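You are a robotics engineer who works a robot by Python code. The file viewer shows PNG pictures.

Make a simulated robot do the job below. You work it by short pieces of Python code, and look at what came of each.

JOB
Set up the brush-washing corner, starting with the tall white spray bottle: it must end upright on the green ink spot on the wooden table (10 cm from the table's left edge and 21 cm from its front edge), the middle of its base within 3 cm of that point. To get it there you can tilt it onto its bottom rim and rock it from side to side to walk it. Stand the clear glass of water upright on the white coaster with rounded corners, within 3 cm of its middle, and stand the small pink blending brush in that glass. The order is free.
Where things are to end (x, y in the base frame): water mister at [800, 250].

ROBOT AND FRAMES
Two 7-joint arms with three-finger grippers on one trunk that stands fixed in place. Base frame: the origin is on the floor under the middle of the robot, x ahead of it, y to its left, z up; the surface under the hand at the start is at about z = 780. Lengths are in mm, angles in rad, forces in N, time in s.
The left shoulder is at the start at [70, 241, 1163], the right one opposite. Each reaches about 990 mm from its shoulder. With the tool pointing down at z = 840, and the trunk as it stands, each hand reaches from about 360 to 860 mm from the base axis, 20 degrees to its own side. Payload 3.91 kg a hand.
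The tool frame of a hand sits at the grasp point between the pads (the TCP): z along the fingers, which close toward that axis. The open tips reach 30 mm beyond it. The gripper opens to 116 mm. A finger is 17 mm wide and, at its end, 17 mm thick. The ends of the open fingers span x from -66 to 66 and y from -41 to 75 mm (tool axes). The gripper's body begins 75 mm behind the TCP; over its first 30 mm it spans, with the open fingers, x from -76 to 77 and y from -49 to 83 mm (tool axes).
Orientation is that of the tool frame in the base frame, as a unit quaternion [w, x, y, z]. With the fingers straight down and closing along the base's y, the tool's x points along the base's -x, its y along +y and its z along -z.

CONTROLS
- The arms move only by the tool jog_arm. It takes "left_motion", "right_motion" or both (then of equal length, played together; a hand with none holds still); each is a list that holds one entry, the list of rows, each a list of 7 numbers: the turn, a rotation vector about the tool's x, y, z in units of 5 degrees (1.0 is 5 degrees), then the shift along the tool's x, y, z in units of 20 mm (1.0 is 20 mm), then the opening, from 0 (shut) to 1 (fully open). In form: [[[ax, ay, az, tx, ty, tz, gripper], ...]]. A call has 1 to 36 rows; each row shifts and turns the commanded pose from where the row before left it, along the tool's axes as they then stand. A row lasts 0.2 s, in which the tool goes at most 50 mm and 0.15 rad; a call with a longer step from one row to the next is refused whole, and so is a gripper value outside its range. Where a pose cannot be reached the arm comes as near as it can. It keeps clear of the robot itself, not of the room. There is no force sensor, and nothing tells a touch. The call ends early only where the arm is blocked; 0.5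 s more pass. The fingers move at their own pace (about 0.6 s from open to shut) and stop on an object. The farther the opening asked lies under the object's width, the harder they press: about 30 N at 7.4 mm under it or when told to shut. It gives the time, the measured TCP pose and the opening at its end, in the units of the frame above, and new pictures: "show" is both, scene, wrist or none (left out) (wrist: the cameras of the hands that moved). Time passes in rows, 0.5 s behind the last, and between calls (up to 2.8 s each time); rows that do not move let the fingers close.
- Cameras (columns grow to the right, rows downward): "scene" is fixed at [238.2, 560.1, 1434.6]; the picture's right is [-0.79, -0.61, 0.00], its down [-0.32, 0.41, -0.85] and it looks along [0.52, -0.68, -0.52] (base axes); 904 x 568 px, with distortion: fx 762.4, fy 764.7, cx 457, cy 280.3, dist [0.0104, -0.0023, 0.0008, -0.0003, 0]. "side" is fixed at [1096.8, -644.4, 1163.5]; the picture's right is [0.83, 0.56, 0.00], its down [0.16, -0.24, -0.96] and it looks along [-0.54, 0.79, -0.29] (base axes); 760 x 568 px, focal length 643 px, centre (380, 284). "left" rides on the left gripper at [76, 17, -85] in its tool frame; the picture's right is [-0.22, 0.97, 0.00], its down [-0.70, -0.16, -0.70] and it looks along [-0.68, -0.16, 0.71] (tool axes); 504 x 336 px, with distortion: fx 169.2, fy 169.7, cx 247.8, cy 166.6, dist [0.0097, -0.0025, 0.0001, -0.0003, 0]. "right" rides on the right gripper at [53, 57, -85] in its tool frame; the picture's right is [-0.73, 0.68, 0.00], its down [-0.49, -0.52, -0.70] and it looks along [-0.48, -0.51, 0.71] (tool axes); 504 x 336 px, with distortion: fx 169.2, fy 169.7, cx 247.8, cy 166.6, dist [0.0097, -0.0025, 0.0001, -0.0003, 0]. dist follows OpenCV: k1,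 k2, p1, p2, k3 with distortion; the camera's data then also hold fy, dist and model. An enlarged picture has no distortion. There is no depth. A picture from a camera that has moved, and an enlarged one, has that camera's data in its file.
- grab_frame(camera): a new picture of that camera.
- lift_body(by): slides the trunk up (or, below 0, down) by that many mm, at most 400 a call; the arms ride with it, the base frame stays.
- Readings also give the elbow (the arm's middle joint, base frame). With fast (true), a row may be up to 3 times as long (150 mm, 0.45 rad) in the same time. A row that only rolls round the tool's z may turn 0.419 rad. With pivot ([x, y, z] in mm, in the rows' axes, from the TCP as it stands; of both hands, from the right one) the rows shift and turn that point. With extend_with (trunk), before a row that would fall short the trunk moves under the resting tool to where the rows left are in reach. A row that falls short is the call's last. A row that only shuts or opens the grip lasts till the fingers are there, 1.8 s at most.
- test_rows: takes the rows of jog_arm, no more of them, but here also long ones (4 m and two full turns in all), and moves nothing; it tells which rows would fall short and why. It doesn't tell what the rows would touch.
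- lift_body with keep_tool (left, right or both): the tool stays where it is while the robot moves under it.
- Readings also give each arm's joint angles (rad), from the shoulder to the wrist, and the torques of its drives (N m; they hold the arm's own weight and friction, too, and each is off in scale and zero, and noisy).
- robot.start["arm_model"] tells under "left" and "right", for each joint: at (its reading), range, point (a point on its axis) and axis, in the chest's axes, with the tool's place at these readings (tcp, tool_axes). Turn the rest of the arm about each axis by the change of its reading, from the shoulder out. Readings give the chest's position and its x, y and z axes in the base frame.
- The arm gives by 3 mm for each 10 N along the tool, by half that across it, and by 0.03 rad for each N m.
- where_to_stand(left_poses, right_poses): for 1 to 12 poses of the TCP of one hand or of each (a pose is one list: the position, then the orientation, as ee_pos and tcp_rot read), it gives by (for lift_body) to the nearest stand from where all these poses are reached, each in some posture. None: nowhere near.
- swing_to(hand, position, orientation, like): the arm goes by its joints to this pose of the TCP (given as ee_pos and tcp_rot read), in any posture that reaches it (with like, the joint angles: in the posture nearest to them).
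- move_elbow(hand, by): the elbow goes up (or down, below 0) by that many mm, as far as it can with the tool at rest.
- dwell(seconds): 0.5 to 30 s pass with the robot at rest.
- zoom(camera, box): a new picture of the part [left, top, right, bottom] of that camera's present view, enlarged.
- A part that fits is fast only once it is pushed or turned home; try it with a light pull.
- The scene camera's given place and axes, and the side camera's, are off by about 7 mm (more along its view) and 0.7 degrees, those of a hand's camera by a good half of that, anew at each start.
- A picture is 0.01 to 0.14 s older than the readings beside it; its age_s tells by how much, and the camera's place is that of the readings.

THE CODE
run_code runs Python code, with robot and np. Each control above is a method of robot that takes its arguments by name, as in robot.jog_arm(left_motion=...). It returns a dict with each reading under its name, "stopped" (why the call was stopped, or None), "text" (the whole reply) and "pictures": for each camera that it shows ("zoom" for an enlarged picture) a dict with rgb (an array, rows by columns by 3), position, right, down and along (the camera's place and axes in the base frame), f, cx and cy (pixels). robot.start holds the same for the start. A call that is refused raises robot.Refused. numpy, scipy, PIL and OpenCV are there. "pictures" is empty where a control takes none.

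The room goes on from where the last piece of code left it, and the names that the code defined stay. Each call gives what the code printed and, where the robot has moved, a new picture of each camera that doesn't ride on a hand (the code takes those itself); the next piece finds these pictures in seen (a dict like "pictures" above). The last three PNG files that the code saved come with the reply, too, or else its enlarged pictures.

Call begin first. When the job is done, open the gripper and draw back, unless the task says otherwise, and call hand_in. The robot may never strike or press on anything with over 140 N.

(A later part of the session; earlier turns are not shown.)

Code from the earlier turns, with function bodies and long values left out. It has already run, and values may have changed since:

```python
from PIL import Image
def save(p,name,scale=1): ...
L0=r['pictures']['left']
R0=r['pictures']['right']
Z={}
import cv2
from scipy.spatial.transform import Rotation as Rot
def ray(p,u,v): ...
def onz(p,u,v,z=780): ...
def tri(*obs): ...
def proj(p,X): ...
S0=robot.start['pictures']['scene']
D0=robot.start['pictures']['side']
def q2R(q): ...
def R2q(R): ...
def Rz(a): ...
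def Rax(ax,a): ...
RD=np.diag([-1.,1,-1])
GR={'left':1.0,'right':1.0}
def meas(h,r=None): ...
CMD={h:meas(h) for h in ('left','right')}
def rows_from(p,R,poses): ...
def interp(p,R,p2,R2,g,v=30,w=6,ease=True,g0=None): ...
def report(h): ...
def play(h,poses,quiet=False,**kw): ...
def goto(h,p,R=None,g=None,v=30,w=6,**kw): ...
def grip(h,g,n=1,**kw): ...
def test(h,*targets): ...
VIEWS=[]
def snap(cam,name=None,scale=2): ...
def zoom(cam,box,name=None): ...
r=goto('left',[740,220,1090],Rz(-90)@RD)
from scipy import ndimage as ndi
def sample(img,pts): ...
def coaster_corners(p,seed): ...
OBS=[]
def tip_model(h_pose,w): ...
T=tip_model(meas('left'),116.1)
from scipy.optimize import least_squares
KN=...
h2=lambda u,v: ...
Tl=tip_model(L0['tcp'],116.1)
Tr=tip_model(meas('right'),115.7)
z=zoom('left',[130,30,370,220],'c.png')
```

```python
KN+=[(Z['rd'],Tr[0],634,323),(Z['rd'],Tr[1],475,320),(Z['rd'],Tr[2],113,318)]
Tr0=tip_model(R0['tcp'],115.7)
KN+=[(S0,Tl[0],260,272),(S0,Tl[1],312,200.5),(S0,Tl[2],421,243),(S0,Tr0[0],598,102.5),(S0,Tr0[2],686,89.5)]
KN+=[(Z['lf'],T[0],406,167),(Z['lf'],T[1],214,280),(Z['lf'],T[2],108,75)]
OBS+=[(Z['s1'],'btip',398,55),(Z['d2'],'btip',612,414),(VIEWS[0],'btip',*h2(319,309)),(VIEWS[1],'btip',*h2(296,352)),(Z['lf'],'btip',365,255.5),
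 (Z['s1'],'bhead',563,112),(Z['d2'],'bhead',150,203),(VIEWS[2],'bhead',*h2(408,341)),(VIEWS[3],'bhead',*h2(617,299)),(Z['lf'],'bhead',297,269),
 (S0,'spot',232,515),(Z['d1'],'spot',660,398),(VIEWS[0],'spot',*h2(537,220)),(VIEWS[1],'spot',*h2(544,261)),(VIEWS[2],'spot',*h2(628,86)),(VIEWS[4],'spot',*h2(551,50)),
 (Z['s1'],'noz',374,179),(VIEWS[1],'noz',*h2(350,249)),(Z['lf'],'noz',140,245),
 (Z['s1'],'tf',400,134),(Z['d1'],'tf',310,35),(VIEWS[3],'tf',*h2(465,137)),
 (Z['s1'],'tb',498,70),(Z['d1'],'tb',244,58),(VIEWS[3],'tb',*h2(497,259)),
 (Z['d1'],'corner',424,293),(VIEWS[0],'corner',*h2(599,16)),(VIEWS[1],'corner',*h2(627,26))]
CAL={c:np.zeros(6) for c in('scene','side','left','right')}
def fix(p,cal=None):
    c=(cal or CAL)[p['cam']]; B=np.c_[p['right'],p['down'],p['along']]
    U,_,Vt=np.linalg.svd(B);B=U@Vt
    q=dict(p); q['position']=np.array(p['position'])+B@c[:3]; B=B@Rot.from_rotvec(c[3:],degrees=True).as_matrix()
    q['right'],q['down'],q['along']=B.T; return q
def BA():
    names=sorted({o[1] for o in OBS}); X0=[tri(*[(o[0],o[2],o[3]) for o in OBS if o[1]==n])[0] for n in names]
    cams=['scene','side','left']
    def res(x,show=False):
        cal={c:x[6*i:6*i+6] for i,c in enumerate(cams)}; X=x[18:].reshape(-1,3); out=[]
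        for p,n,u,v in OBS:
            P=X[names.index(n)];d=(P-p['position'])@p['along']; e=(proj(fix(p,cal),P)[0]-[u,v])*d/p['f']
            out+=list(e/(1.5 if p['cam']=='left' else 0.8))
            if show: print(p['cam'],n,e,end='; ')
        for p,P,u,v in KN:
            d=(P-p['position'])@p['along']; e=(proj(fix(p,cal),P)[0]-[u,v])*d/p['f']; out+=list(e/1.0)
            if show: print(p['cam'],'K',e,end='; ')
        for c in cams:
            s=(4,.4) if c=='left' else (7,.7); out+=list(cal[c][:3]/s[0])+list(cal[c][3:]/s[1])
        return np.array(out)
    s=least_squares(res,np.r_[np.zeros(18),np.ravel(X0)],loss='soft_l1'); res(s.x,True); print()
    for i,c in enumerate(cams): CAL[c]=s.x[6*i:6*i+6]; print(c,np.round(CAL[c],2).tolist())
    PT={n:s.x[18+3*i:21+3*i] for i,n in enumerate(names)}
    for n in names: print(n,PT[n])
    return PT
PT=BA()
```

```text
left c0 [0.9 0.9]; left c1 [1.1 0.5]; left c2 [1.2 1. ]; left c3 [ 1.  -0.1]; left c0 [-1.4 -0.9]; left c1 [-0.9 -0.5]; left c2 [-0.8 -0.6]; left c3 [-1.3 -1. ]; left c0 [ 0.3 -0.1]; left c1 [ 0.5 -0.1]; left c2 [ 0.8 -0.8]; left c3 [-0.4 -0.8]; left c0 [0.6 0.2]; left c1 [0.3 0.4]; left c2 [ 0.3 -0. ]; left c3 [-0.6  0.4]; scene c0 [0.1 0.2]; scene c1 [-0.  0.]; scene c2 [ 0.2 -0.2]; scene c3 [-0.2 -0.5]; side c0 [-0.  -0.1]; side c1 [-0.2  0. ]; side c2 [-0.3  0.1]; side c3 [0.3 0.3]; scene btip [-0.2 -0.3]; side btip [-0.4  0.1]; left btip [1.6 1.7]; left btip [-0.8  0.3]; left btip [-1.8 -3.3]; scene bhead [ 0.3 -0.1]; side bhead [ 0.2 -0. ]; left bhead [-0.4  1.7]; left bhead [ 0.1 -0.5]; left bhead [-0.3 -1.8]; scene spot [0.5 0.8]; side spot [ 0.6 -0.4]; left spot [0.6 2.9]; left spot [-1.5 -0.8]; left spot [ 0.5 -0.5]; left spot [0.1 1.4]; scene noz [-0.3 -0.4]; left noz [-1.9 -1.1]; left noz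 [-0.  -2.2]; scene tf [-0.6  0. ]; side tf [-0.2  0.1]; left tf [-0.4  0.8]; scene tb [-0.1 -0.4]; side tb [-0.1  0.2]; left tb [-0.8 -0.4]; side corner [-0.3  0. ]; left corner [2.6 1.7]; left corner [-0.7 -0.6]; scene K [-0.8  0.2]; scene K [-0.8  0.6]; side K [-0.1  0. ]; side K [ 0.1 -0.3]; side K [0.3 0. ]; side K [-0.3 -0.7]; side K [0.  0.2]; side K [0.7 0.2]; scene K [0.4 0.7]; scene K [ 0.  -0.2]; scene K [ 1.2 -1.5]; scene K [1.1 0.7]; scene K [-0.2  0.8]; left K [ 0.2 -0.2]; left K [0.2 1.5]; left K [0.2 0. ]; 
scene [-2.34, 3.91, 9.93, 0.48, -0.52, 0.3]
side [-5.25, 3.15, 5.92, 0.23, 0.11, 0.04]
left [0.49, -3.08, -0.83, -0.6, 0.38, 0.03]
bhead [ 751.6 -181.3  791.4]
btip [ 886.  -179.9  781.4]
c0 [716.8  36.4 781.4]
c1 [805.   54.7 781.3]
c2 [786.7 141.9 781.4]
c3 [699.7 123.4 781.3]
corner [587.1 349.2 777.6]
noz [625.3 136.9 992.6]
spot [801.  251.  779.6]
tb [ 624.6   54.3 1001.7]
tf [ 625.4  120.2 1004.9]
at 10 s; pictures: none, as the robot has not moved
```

```python
def zat(cam,X,half,name=None):
    base={'scene':S0,'side':D0}.get(cam) or snap(cam)
    uv=proj(fix(base),X)[0]; d=(np.array(X)-base['position'])@base['along']; hw=half*base['f']/d
    H,W=base['rgb'].shape[:2]; a=W/H
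    l,t,r_,b=uv[0]-hw*a,uv[1]-hw,uv[0]+hw*a,uv[1]+hw
    if l<0: r_-=l;l=0
    if t<0: b-=t;t=0
    if r_>W: l-=r_-W;r_=W
    if b>H: t-=b-H;b=H
    return zoom(cam,[max(l,0),max(t,0),r_,b],name)
def overlay(p,curves,name=None,scale=1):
    im=np.asarray(p['rgb']).astype(np.uint8).copy()
    if scale!=1: im=cv2.resize(im,None,fx=scale,fy=scale,interpolation=cv2.INTER_CUBIC)
    q=fix(p); cols=[(255,0,0),(0,0,255),(0,200,200),(255,0,255),(255,255,0)]
    for i,c in enumerate(curves):
        uv=(proj(q,c)+.5)*scale-.5
        if len(uv)==1: cv2.drawMarker(im,tuple(int(round(a)) for a in uv[0]),cols[i%5],cv2.MARKER_CROSS,10)
        else: cv2.polylines(im,[np.round(uv*16).astype(np.int32)],False,cols[i%5],1,cv2.LINE_AA,4)
    if name: Image.fromarray(im).save(name)
    return im
def ell(c,a,b,z,yaw=0,n=2):
    t=np.linspace(0,2*np.pi,73); x=a*np.sign(np.cos(t))*abs(np.cos(t))**(2/n); y=b*np.sign(np.sin(t))*abs(np.sin(t))**(2/n)
    return np.c_[x,y,0*t]@Rz(yaw).T+[c[0],c[1],z]
Z['bs']=zat('scene',[625,83,815],55);Z['bd']=zat('side',[625,83,815],55);Z['bl']=zat('left',[625,83,880],130)
cur=[ell([625,83],28,45,778),ell([625,83],30,47,790),ell([625,83],30,47,850),[[625,83,778]]]
overlay(Z['bs'],cur,'a.png');overlay(Z['bd'],cur,'b.png');overlay(Z['bl'],cur,'c.png',2);
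```

```text
at 10 s; pictures: a.png, b.png, c.png
```

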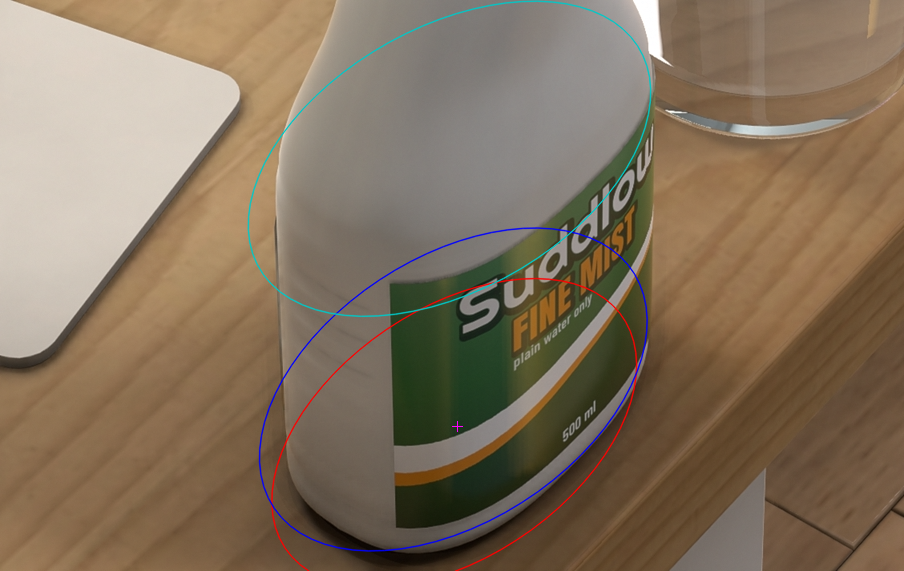

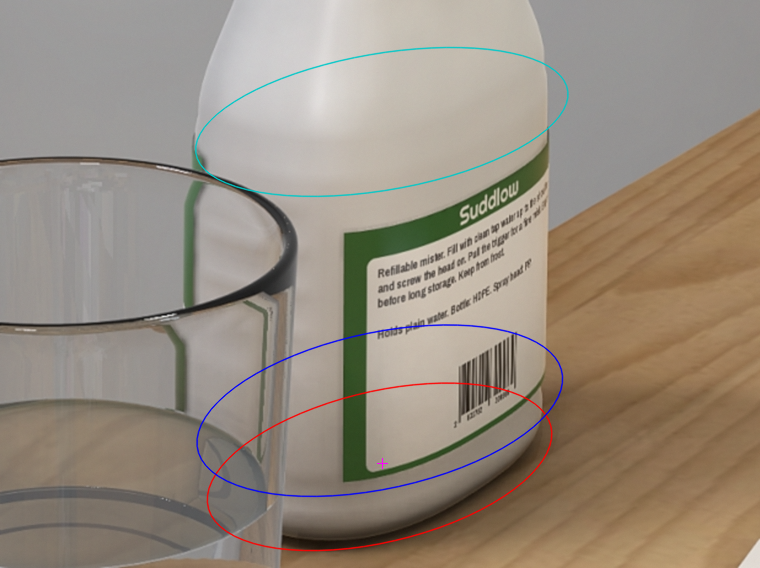

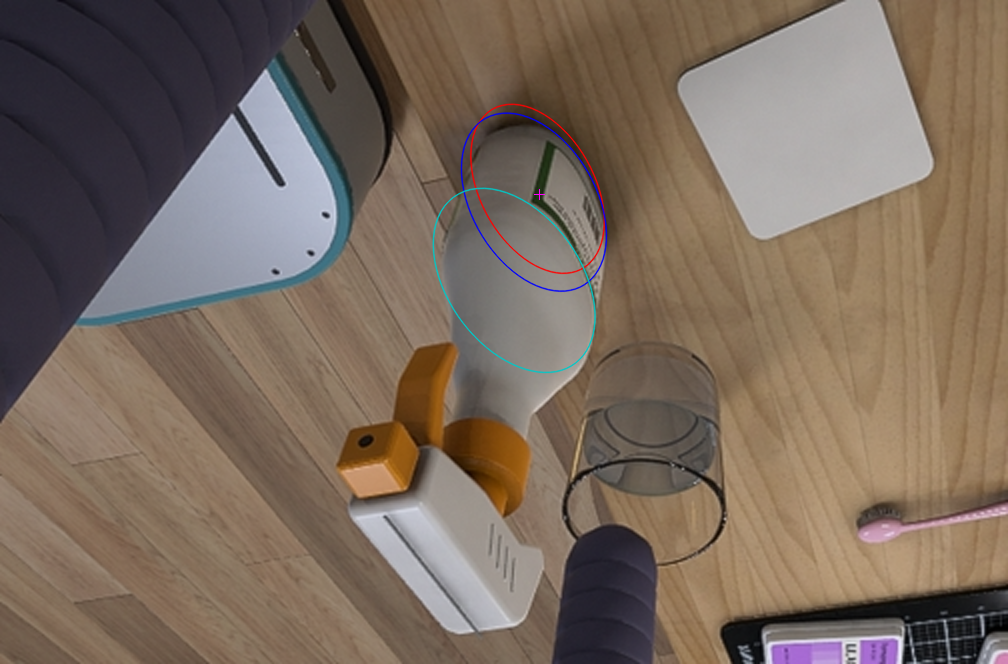

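```python
print(tri((fix(Z['s1']),464.5,200),(fix(Z['d1']),269,145)))
cur=[ell([625,78],23,39,778,0,2.3),ell([625,78],26.5,43,785,0,2.3),ell([625,78],26.5,43,850,0,2.3),[[625,78,778]]]
a=overlay(Z['bs'],cur);b=overlay(Z['bd'],cur)
Image.fromarray(np.hstack([a[:568],b])).save('a.png')
Z['hs']=zat('scene',[625,90,965],60);Z['hd']=zat('side',[625,90,965],60)
def rect(x,ys,zs): return np.array([[x,ys[0],zs[0]],[x,ys[1],zs[0]],[x,ys[1],zs[1]],[x,ys[0],zs[1]],[x,ys[0],zs[0]]],float)
cur=[rect(625-13,(50,122),(975,1004)),rect(625+13,(50,122),(975,1004)),ell([625,78],17,17,940),ell([625,78],17,17,958)]
a=overlay(Z['hs'],cur);b=overlay(Z['hd'],cur)
Image.fromarray(np.hstack([a[:568],b])).save('b.png')
overlay(VIEWS[3],cur,'c.png',3);
```

```text
(array([622.7,  81.8, 948.2]), [0.5, 0.5])
at 10 s; pictures: a.png, b.png, c.png
```

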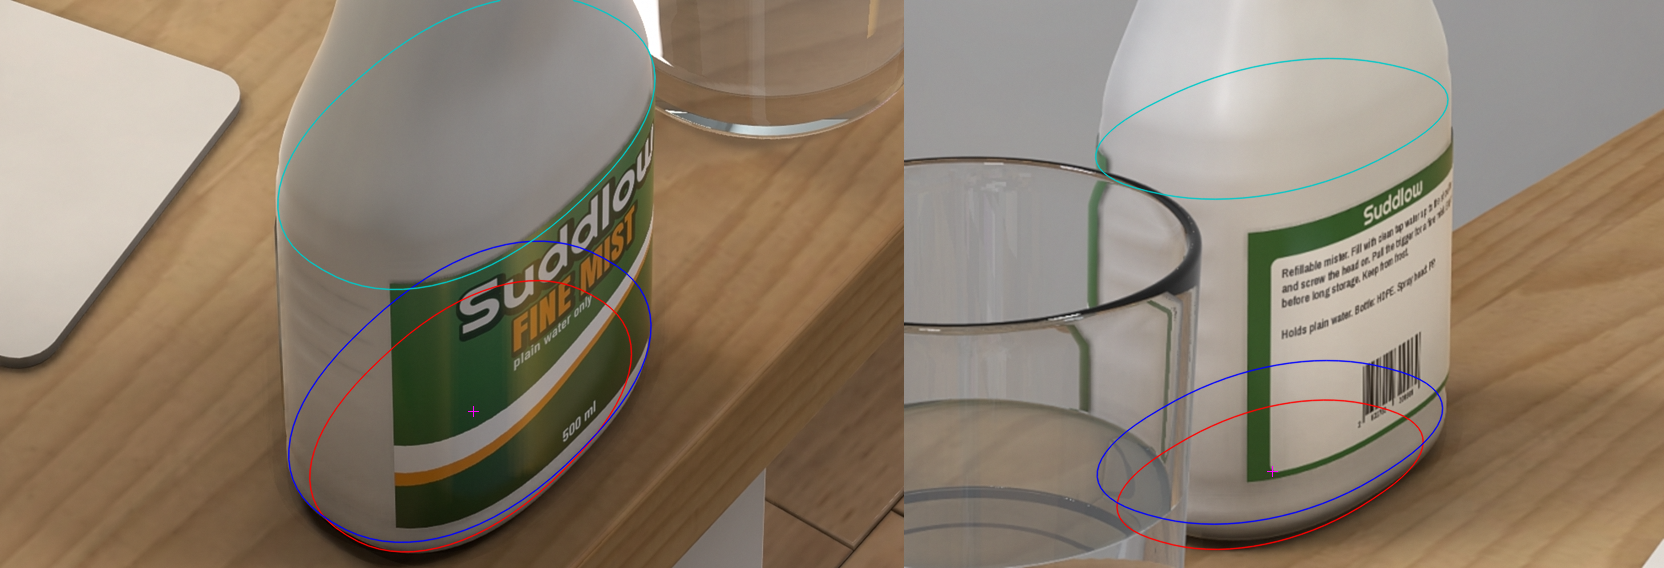

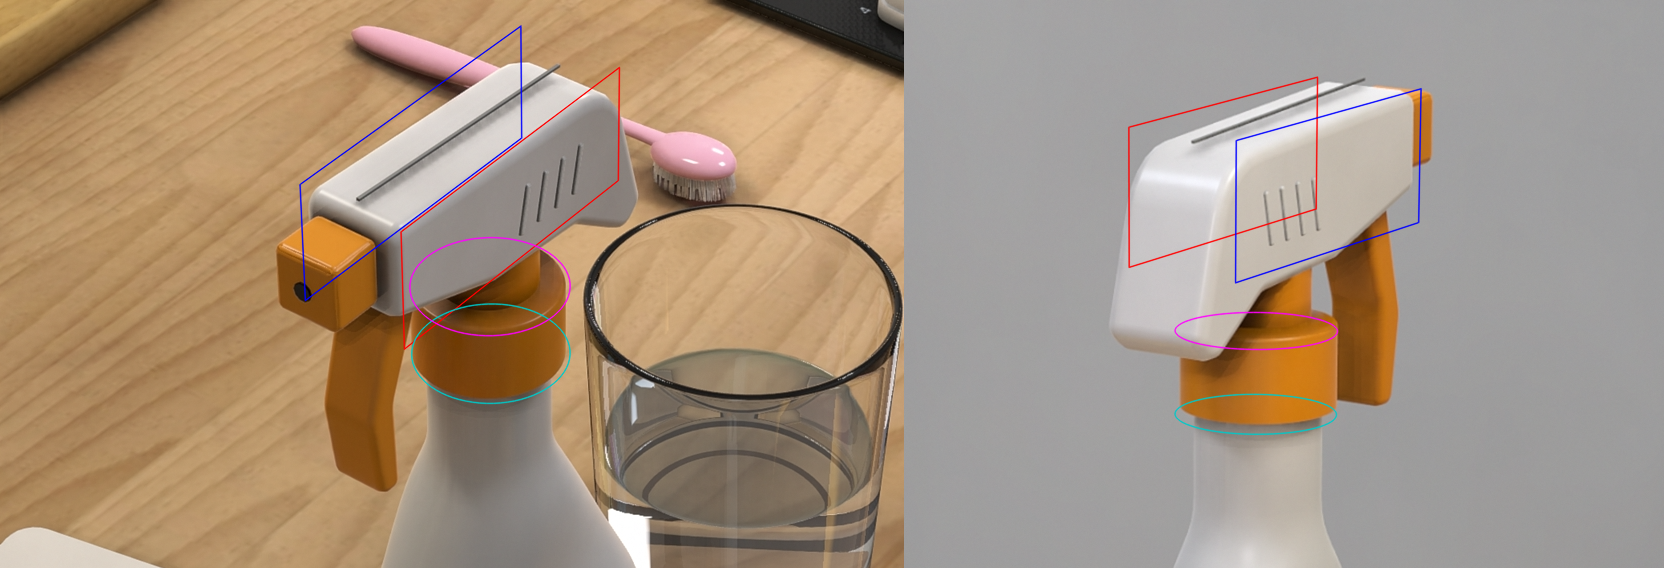

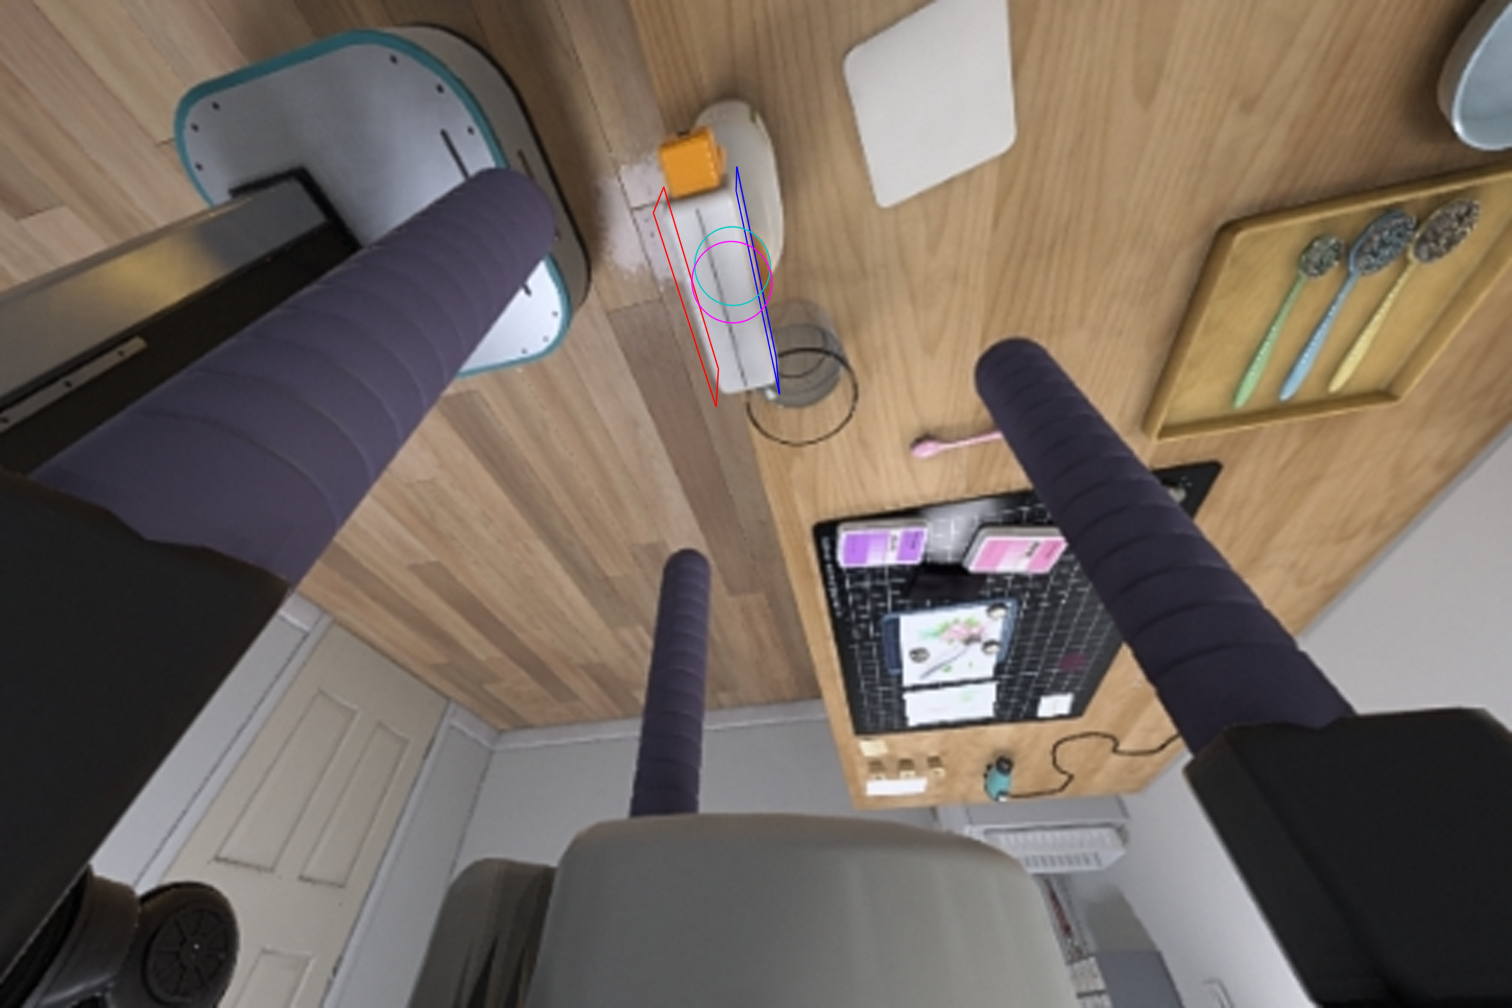

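```python
RG=Rz(-90.5)@RD
goto('left',[618,84,1085],RG)
goto('left',[618,84,996],RG,v=20)
r=play('left',[(CMD['left'][0],RG,g) for g in (0.85,0.7,0.6,0.52,0.52)])
print(r['text'])
a=zat('scene',[625,90,975],70);b=zat('side',[625,90,975],70)
Image.fromarray(np.hstack([a['rgb'][:568],b['rgb']])).save('a.png')
snap('left','b.png');
```

```text
left t 12.6 pos [ 616.9   83.  1084.8] err [-1.1 -1.  -0.2] rot err [ 0.3 -0.2 -0.1] w 116.1 stopped None
left t 14.3 pos [617.5  85.  997.2] err [-0.5  1.   1.2] rot err [-0.  -0.2 -0.1] w 116.1 stopped None
left t 16.5 pos [617.2  85.  997.3] err [-0.8  1.   1.3] rot err [-0.1  0.1 -0.1] w 59.9 stopped None
t: 16.5
left_ee_pos: [617.2, 85.0, 997.3]
left_tcp_rot: [0.0, 0.711, 0.703, -0.001]
left_gripper_width: 59.9
left_joint angles: [2.395, 0.187, 0.574, 1.634, -0.295, -1.169, -0.557]
left_joint torques: [24.36, 3.37, 6.16, -6.48, 0.1, -0.39, -0.34]
left_elbow: [339.1, 292.8, 1413.4]
right_ee_pos: [628.1, -252.3, 1180.5]
right_tcp_rot: [-0.002, 0.0, 1.0, 0.0]
right_gripper_width: 115.7
right_joint angles: [2.752, 0.051, 0.028, 1.482, 0.38, -1.51, 0.463]
right_joint torques: [30.56, -1.04, 0.87, -9.88, 0.0, -0.13, -0.08]
right_elbow: [241.6, -260.9, 1495.0]
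left joints allow a turn about the tool's z of: [3.665, -2.269]
trunk travel left (down, up): [-700.0, 140.0]
chest position: [4.8, -0.3, 1163.6]
chest axes: [[1.0, 0.0, -0.0043], [0.0, 1.0, 0.0003], [0.0043, -0.0003, 1.0]]
at 17 s; pictures: scene, side, a.png, b.png
```

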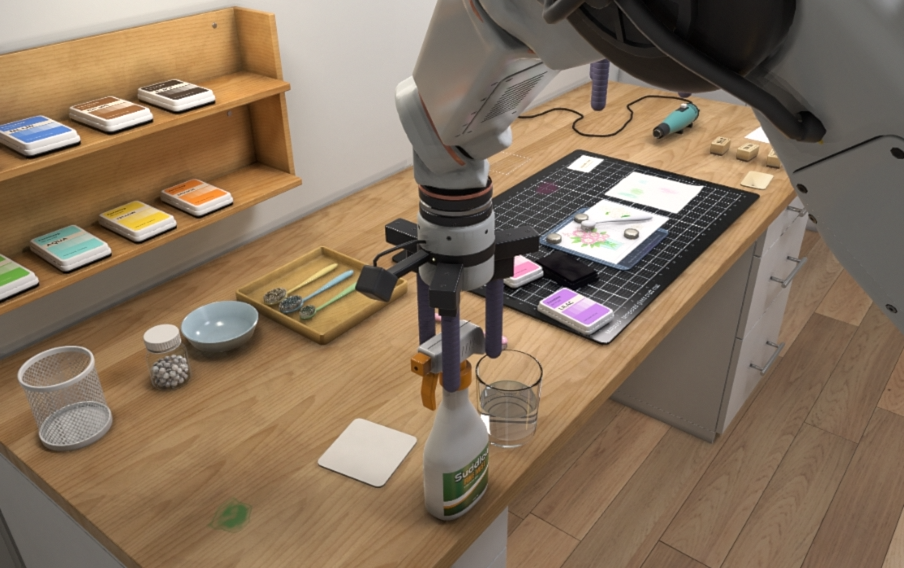

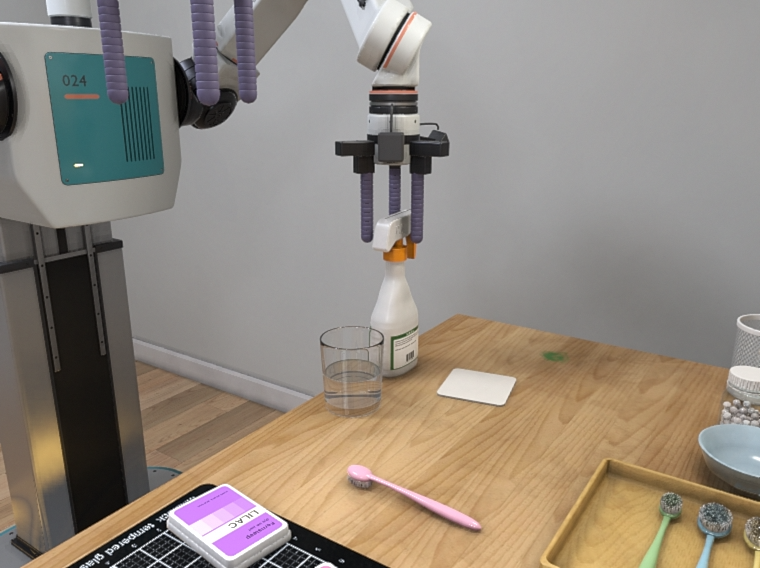

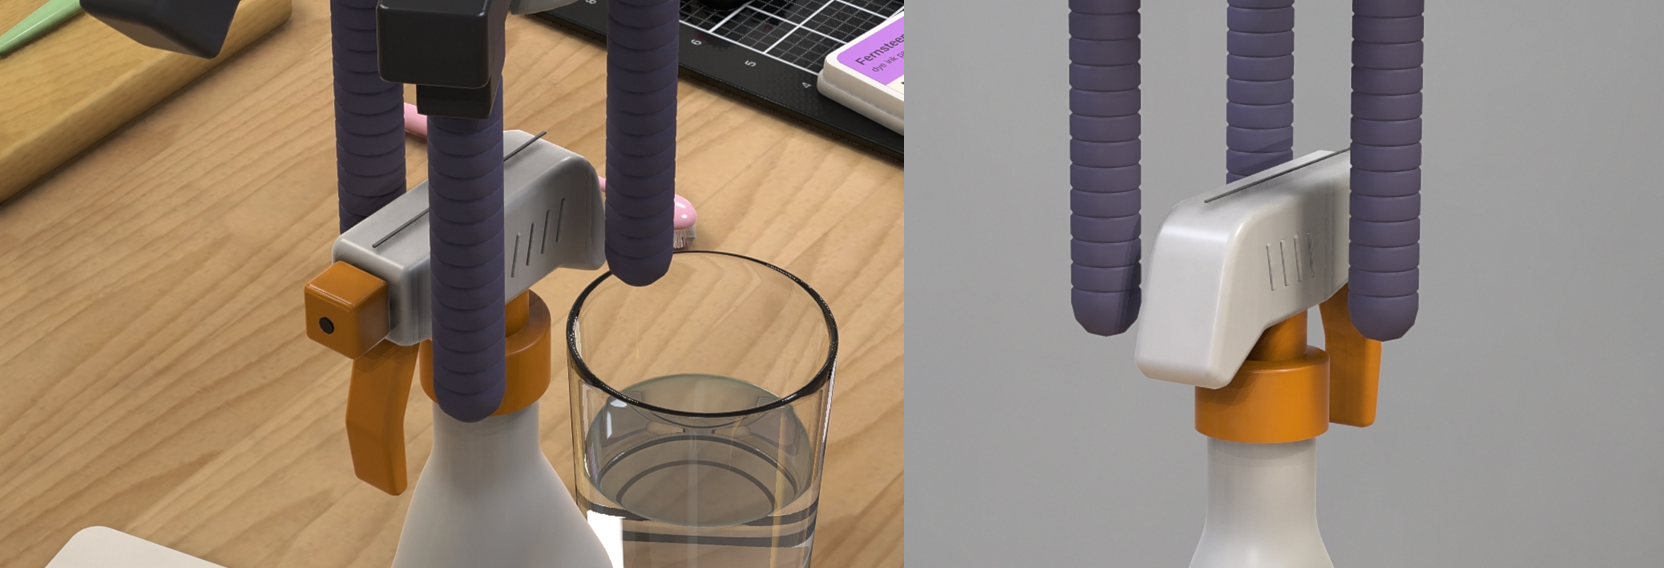

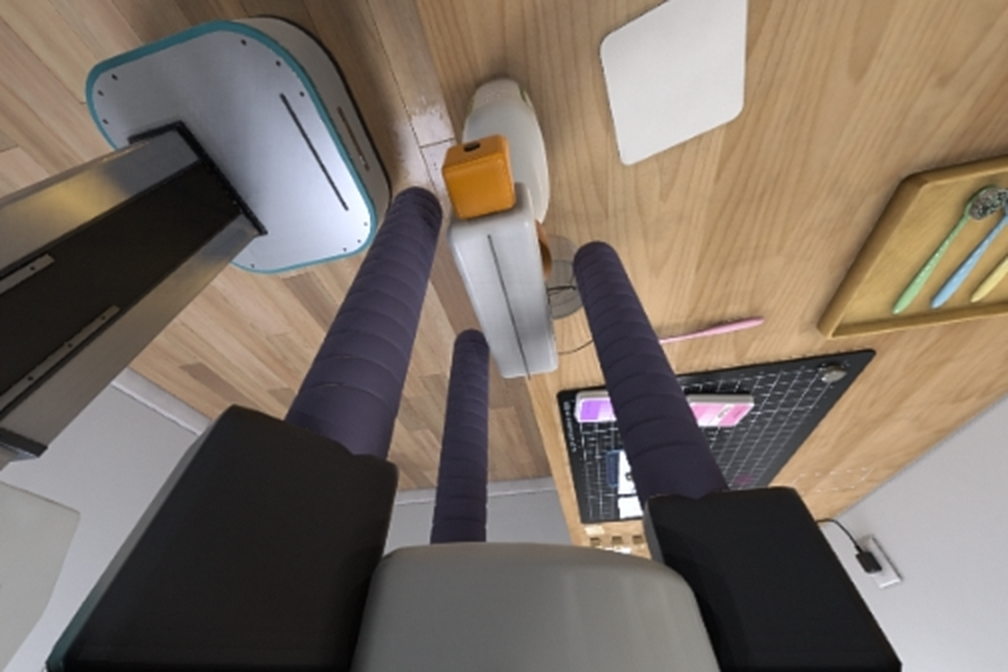

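```python
r=play('left',[(CMD['left'][0],RG,g) for g in (0.47,0.42,0.38,0.34,0.30,0.25,0.2,0.2)])
print(r['left_joint torques'])
a=zat('scene',[625,90,890],140);b=zat('side',[625,90,890],140)
def bottle_curves(c,R):
    # c: base centre, R: bottle orientation
    cs=[ell([0,0],23.5,40,0,0,2.3),ell([0,0],27,44,7,0,2.3),ell([0,0],27,44,71,0,2.3),ell([0,0],16.5,16.5,179),np.array([[0,-25.2,222.7],[0,40.7,225.9]])]
    return [k@R.T+c for k in cs]
B0=(np.array([625,79.5,779.]),Rz(-0.7))
cur=bottle_curves(*B0)
Image.fromarray(np.hstack([overlay(a,cur)[:568],overlay(b,cur)])).save('a.png')
overlay(snap('left'),cur,'b.png',2);
```

```text
left t 19.3 pos [617.4  85.1 996.8] err [-0.6  1.1  0.8] rot err [-0.1 -0.1 -0.1] w 37.3 stopped None
[24.97, 2.0, 5.66, -6.91, 0.3, -0.4, -0.34]
at 19 s; pictures: scene, side, a.png, b.png
```

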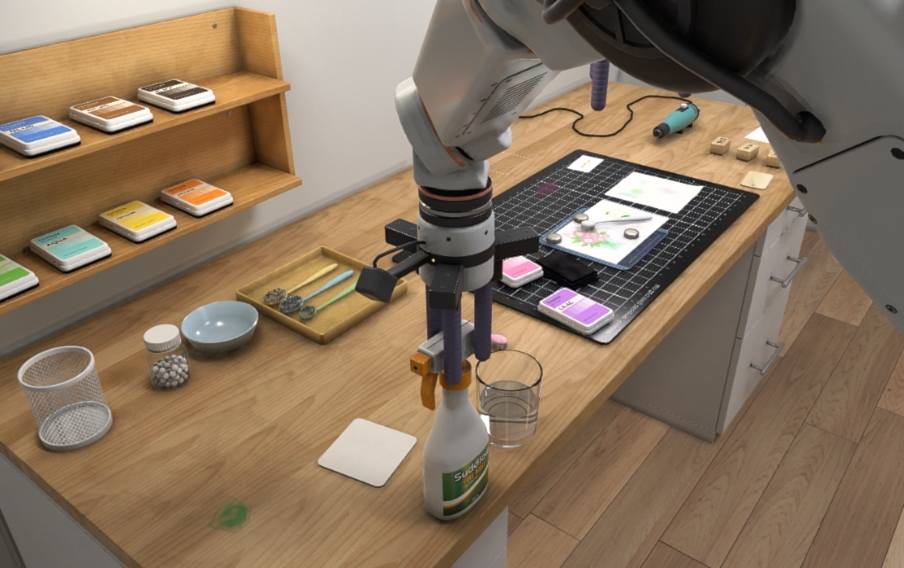

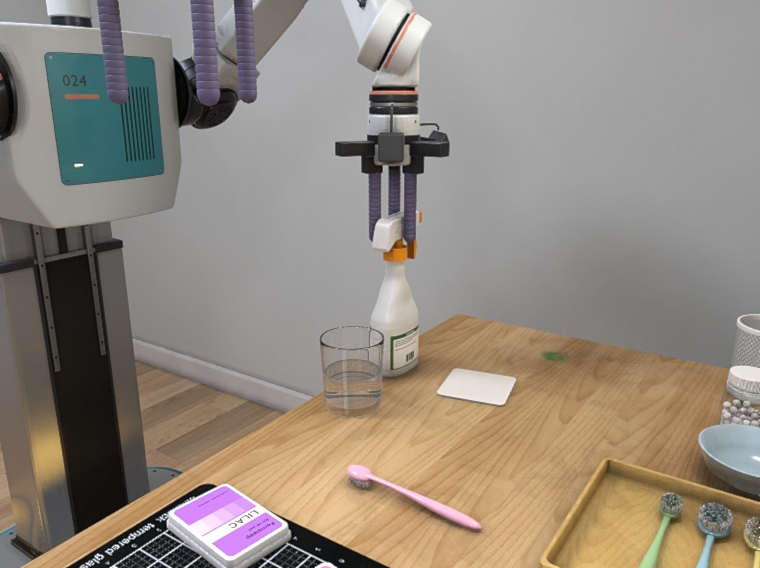

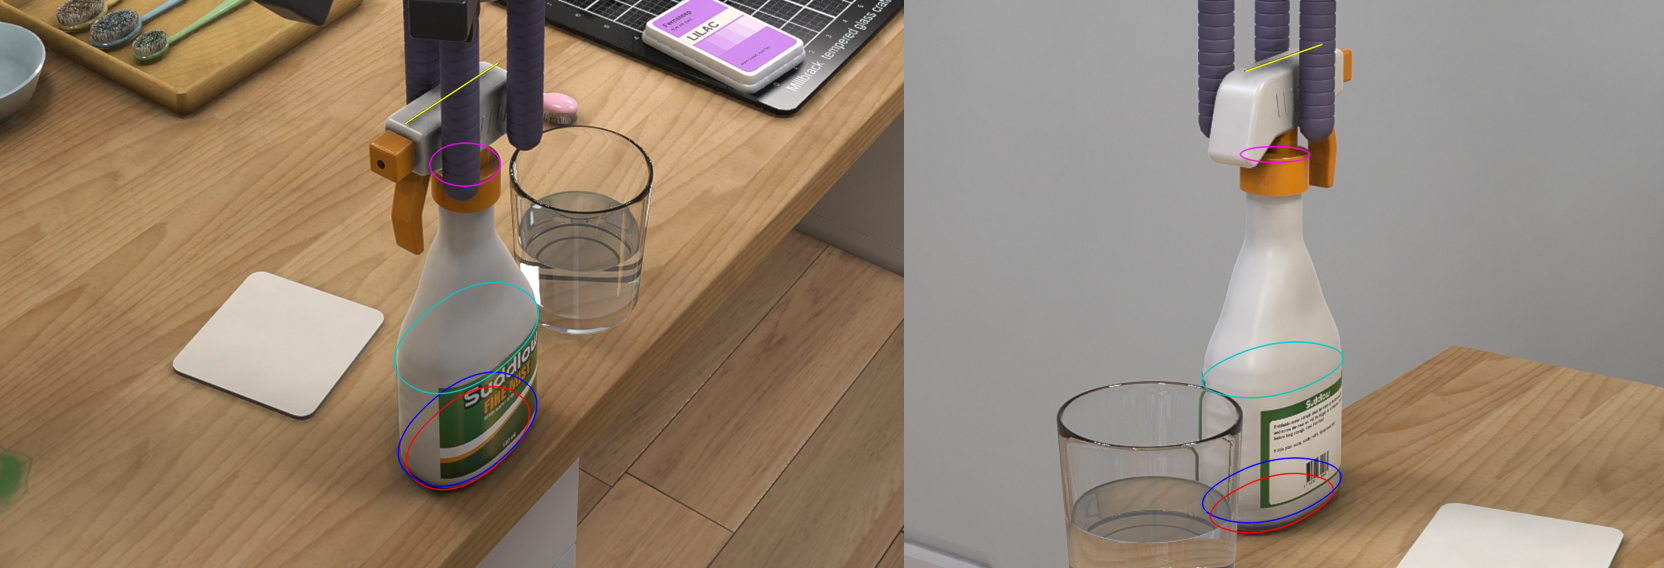

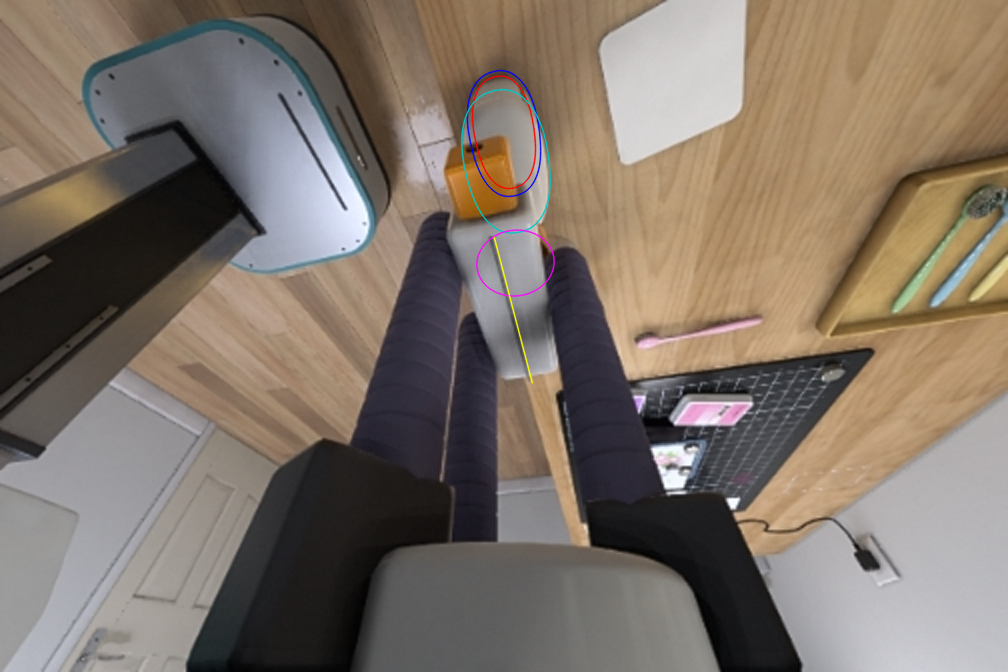

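```python
RIM=ell([0,0],23.5,40,0,0,2.3)
BODY=ell([0,0],27.5,44,0,0,2.3)
pT,RT=CMD['left']; cB,RB=B0
REL=(RB.T@(pT-cB),RB.T@RT)
COAST=np.array([PT['c%d'%i][:2] for i in range(4)])
def piv_body(phi):
    n=np.array([np.cos(np.radians(phi)),np.sin(np.radians(phi)),0]); return RIM[np.argmax(RIM@n)],n
def step_end(c,psi,phi,th):
    pb,_=piv_body(phi); P=c+Rz(psi)@pb
    return P-Rz(psi+th)@pb,psi+th
def clear(c,psi):
    pts=(BODY@Rz(psi).T+c)[:,:2]
    return min(-cv2.pointPolygonTest(COAST.astype(np.float32),(float(x),float(y)),True) for x,y in pts[::3]), pts[:,0].min()-590
def plan(c,psi,phis,th0,via=None):
    def run(th):
        out=[];cc,ps=c,psi
        for f,t in zip(phis,th): cc,ps=step_end(cc,ps,f,t); out.append((cc,ps))
        return out
    def res(th):
        o=run(th); r=list((o[-1][0][:2]-[800,250])*3)+[o[-1][1]*.3]+list((th-th0)*.2)
        r+=[max(0,22-clear(*k)[0]) for k in o]
        return np.array(r)
    s=least_squares(res,np.array(th0,float),diff_step=1e-3); return s.x,run(s.x)
PHI=[0,180,0,180,0,180,0, 90,270,90,270,90,270]
TH0=np.array([-30,42,-42,42,-42,42,-30, 45,-42,42,-42,42,-35.])
TH,o=plan(cB,-0.7,PHI,TH0)
for f,t,k in zip(PHI,TH,o): print(f,round(t,1),k[0],round(k[1],1),np.round(clear(*k),1))
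def step_poses(c,psi,phi,th,al=8,press=0.7):
    pb,n=piv_body(phi); P=c+Rz(psi)@pb; ax=np.cross([0,0,1],n)
    def pose(a,t):
        Rb=Rz(psi+t)@Rax(ax,a); cb=P-Rb@pb-[0,0,press*a/al]
        return (cb+Rb@REL[0],Rb@REL[1],GR['left']),(cb,Rb)
    sm=lambda n:[(i/n)**2*(3-2*i/n) for i in range(1,n+1)]
    ns=int(np.ceil(abs(th)/4.2))
    return [pose(al*s,0) for s in sm(5)],[pose(al,th*s) for s in sm(ns)],[pose(al*(1-s),th) for s in sm(5)]
def bottle_from_meas():
    p,R=meas('left'); Rb=R@REL[1].T; return p-Rb@REL[0],Rb
def look_bottle(name,half=75,dz=45):
    c,Rb=bottle_from_meas(); cur=bottle_curves(c,Rb)[1:]
    a=zat('scene',c+[0,0,dz],half);b=zat('side',c+[0,0,dz],half)
    Image.fromarray(np.hstack([overlay(a,cur)[:568],overlay(b,cur)])).save(name)
WS={'c':cB.copy(),'psi':-0.7,'i':0}
A,Bq,C=step_poses(WS['c'],WS['psi'],PHI[0],TH[0])
r=play('left',[k[0] for k in A]); print(r['left_joint torques'])
look_bottle('a.png')
```

```text
0 -30.0 [628.3  91.2 779. ] -30.7 [39.2  4.2]
180 44.3 [630.9 108.7 779. ] 13.7 [42.8 11.5]
0 -41.5 [633.  125.3 779. ] -27.8 [36.   9.7]
180 44.8 [634.6 143.1 779. ] 17.0 [35.  14.4]
0 -40.9 [635.6 159.5 779. ] -23.9 [46.2 13.5]
180 45.4 [636.  177.6 779. ] 21.5 [42.5 14.6]
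0 -28.2 [634.5 189.  779. ] -6.7 [57.7 16.5]
90 48.5 [665.9 198.9 779. ] 41.8 [39.7 38.6]
270 -42.1 [692.7 209.1 779. ] -0.3 [41.7 75.2]
90 43.5 [720.3 219.9 779. ] 43.2 [49.1 92.6]
270 -44.1 [748.4 230.8 779. ] -0.9 [ 51.4 130.9]
90 41.5 [775.  240.4 779. ] 40.6 [ 59.2 148.1]
270 -39.1 [800. 250. 779.] 1.4 [ 65.4 182.5]
left t 20.6 pos [648.6  83.  997.9] err [ 0.1 -0.6  0.5] rot err [ 0.1  0.1 -0.3] w 36.8 stopped None
[29.88, 3.18, 6.42, -8.08, 0.03, -0.34, -0.36]
at 21 s; pictures: scene, side, a.png
```

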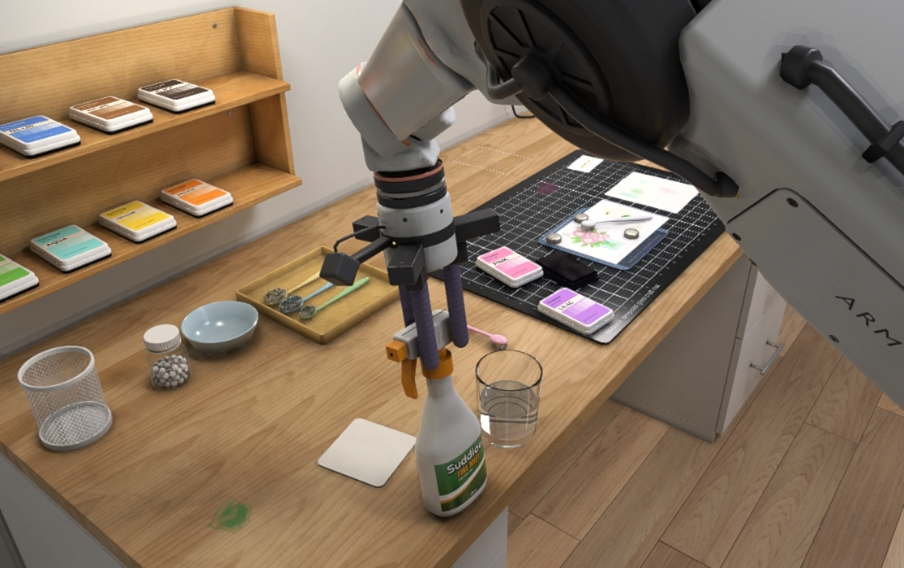

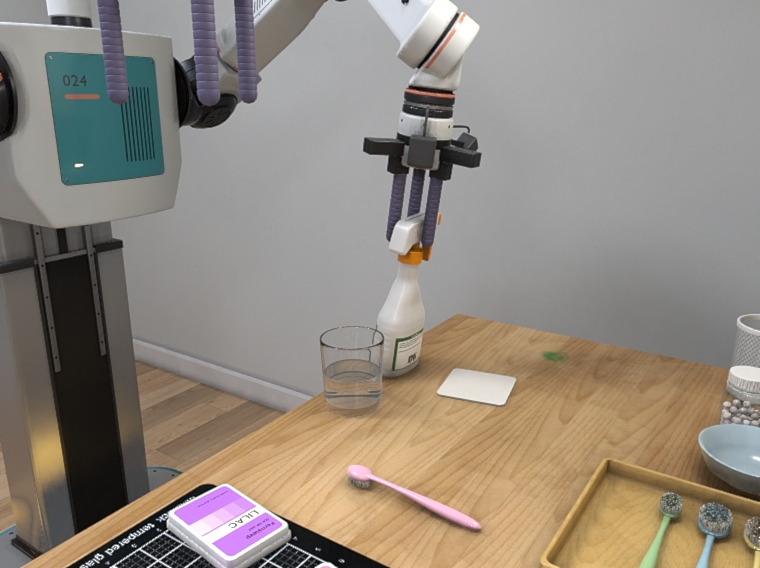

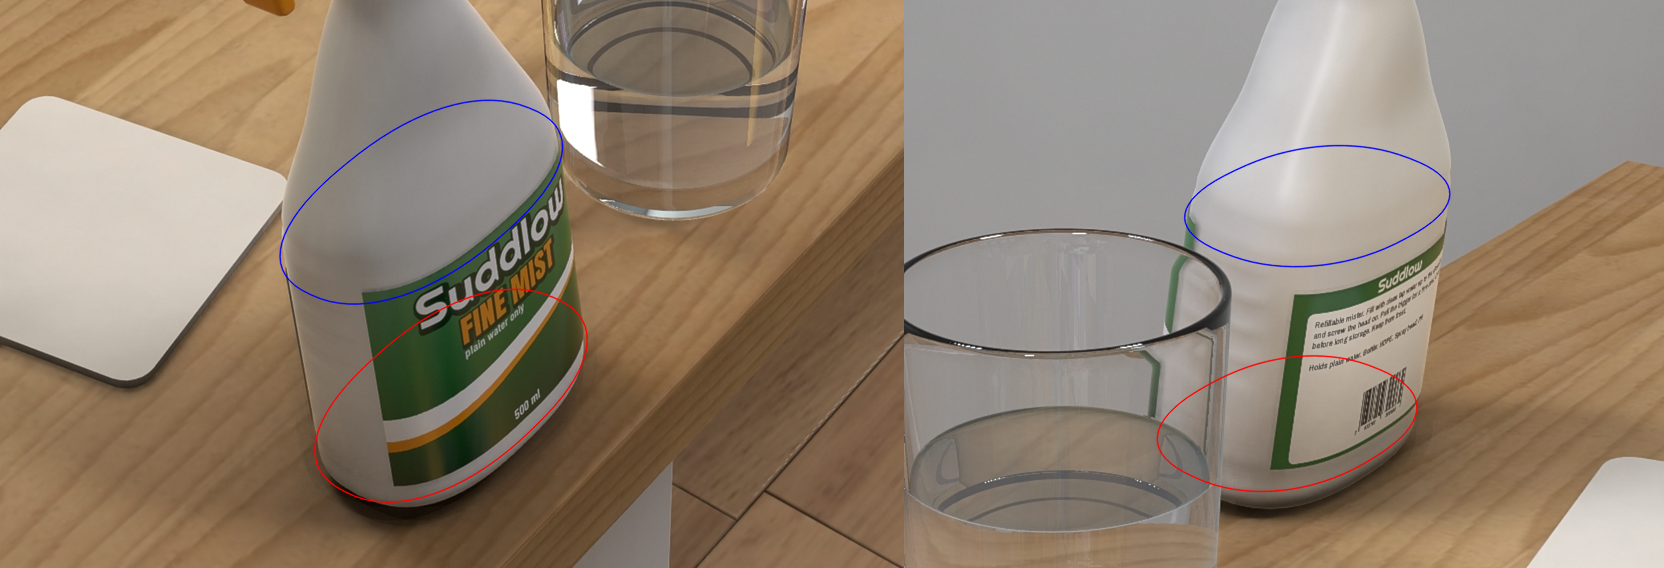

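```python
r=play('left',[k[0] for k in Bq]); print(r['left_joint torques'])
r=play('left',[k[0] for k in C]); print(r['left_joint torques'])
WS['c'],WS['psi']=step_end(WS['c'],WS['psi'],PHI[0],TH[0]); WS['i']=1
look_bottle('a.png')
def do_step(look=None,press=0.7):
    i=WS['i']; A,Bq,C=step_poses(WS['c'],WS['psi'],PHI[i],TH[i],press=press)
    r=play('left',[k[0] for k in A+Bq]); print('   tq',r['left_joint torques'])
    if look: look_bottle(look)
    r=play('left',[k[0] for k in C]); print('   tq',r['left_joint torques'])
    WS['c'],WS['psi']=step_end(WS['c'],WS['psi'],PHI[i],TH[i]); WS['i']=i+1
    print('step',i,'plan',WS['c'],round(WS['psi'],1),'meas',bottle_from_meas()[0])
do_step('b.png'); look_bottle('c.png')
```

```text
left t 22.7 pos [650.8  85.1 999. ] err [0.1 2.1 1.6] rot err [-0.1 -0.5 -0.2] w 36.8 stopped None
[27.19, 3.35, 7.9, -6.15, 0.37, -0.6, -0.4]
left t 24.2 pos [625.9  98.9 997.2] err [1.4 0.3 1.2] rot err [ 0.1 -0.1 -0.2] w 36.8 stopped None
[25.76, 1.42, 8.32, -4.0, 0.43, -0.61, -0.28]
left t 27.7 pos [593.4 105.7 996. ] err [-0.1  1.5  0.5] rot err [-0.2  0.3 -0.1] w 36.8 stopped None
   tq [21.67, 3.52, 5.4, -6.76, -0.12, -0.41, -0.29]
left t 29.2 pos [623.  111.6 996.4] err [-0.   0.2  0.4] rot err [-0.   0.2 -0.4] w 36.8 stopped None
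   tq [26.19, 2.85, 6.42, -6.43, 0.15, -0.1, -0.37]
step 1 plan [630.9 108.7 779. ] 13.7 meas [630.3 108.9 779.4]
at 29 s; pictures: scene, side, a.png, b.png, c.png
```

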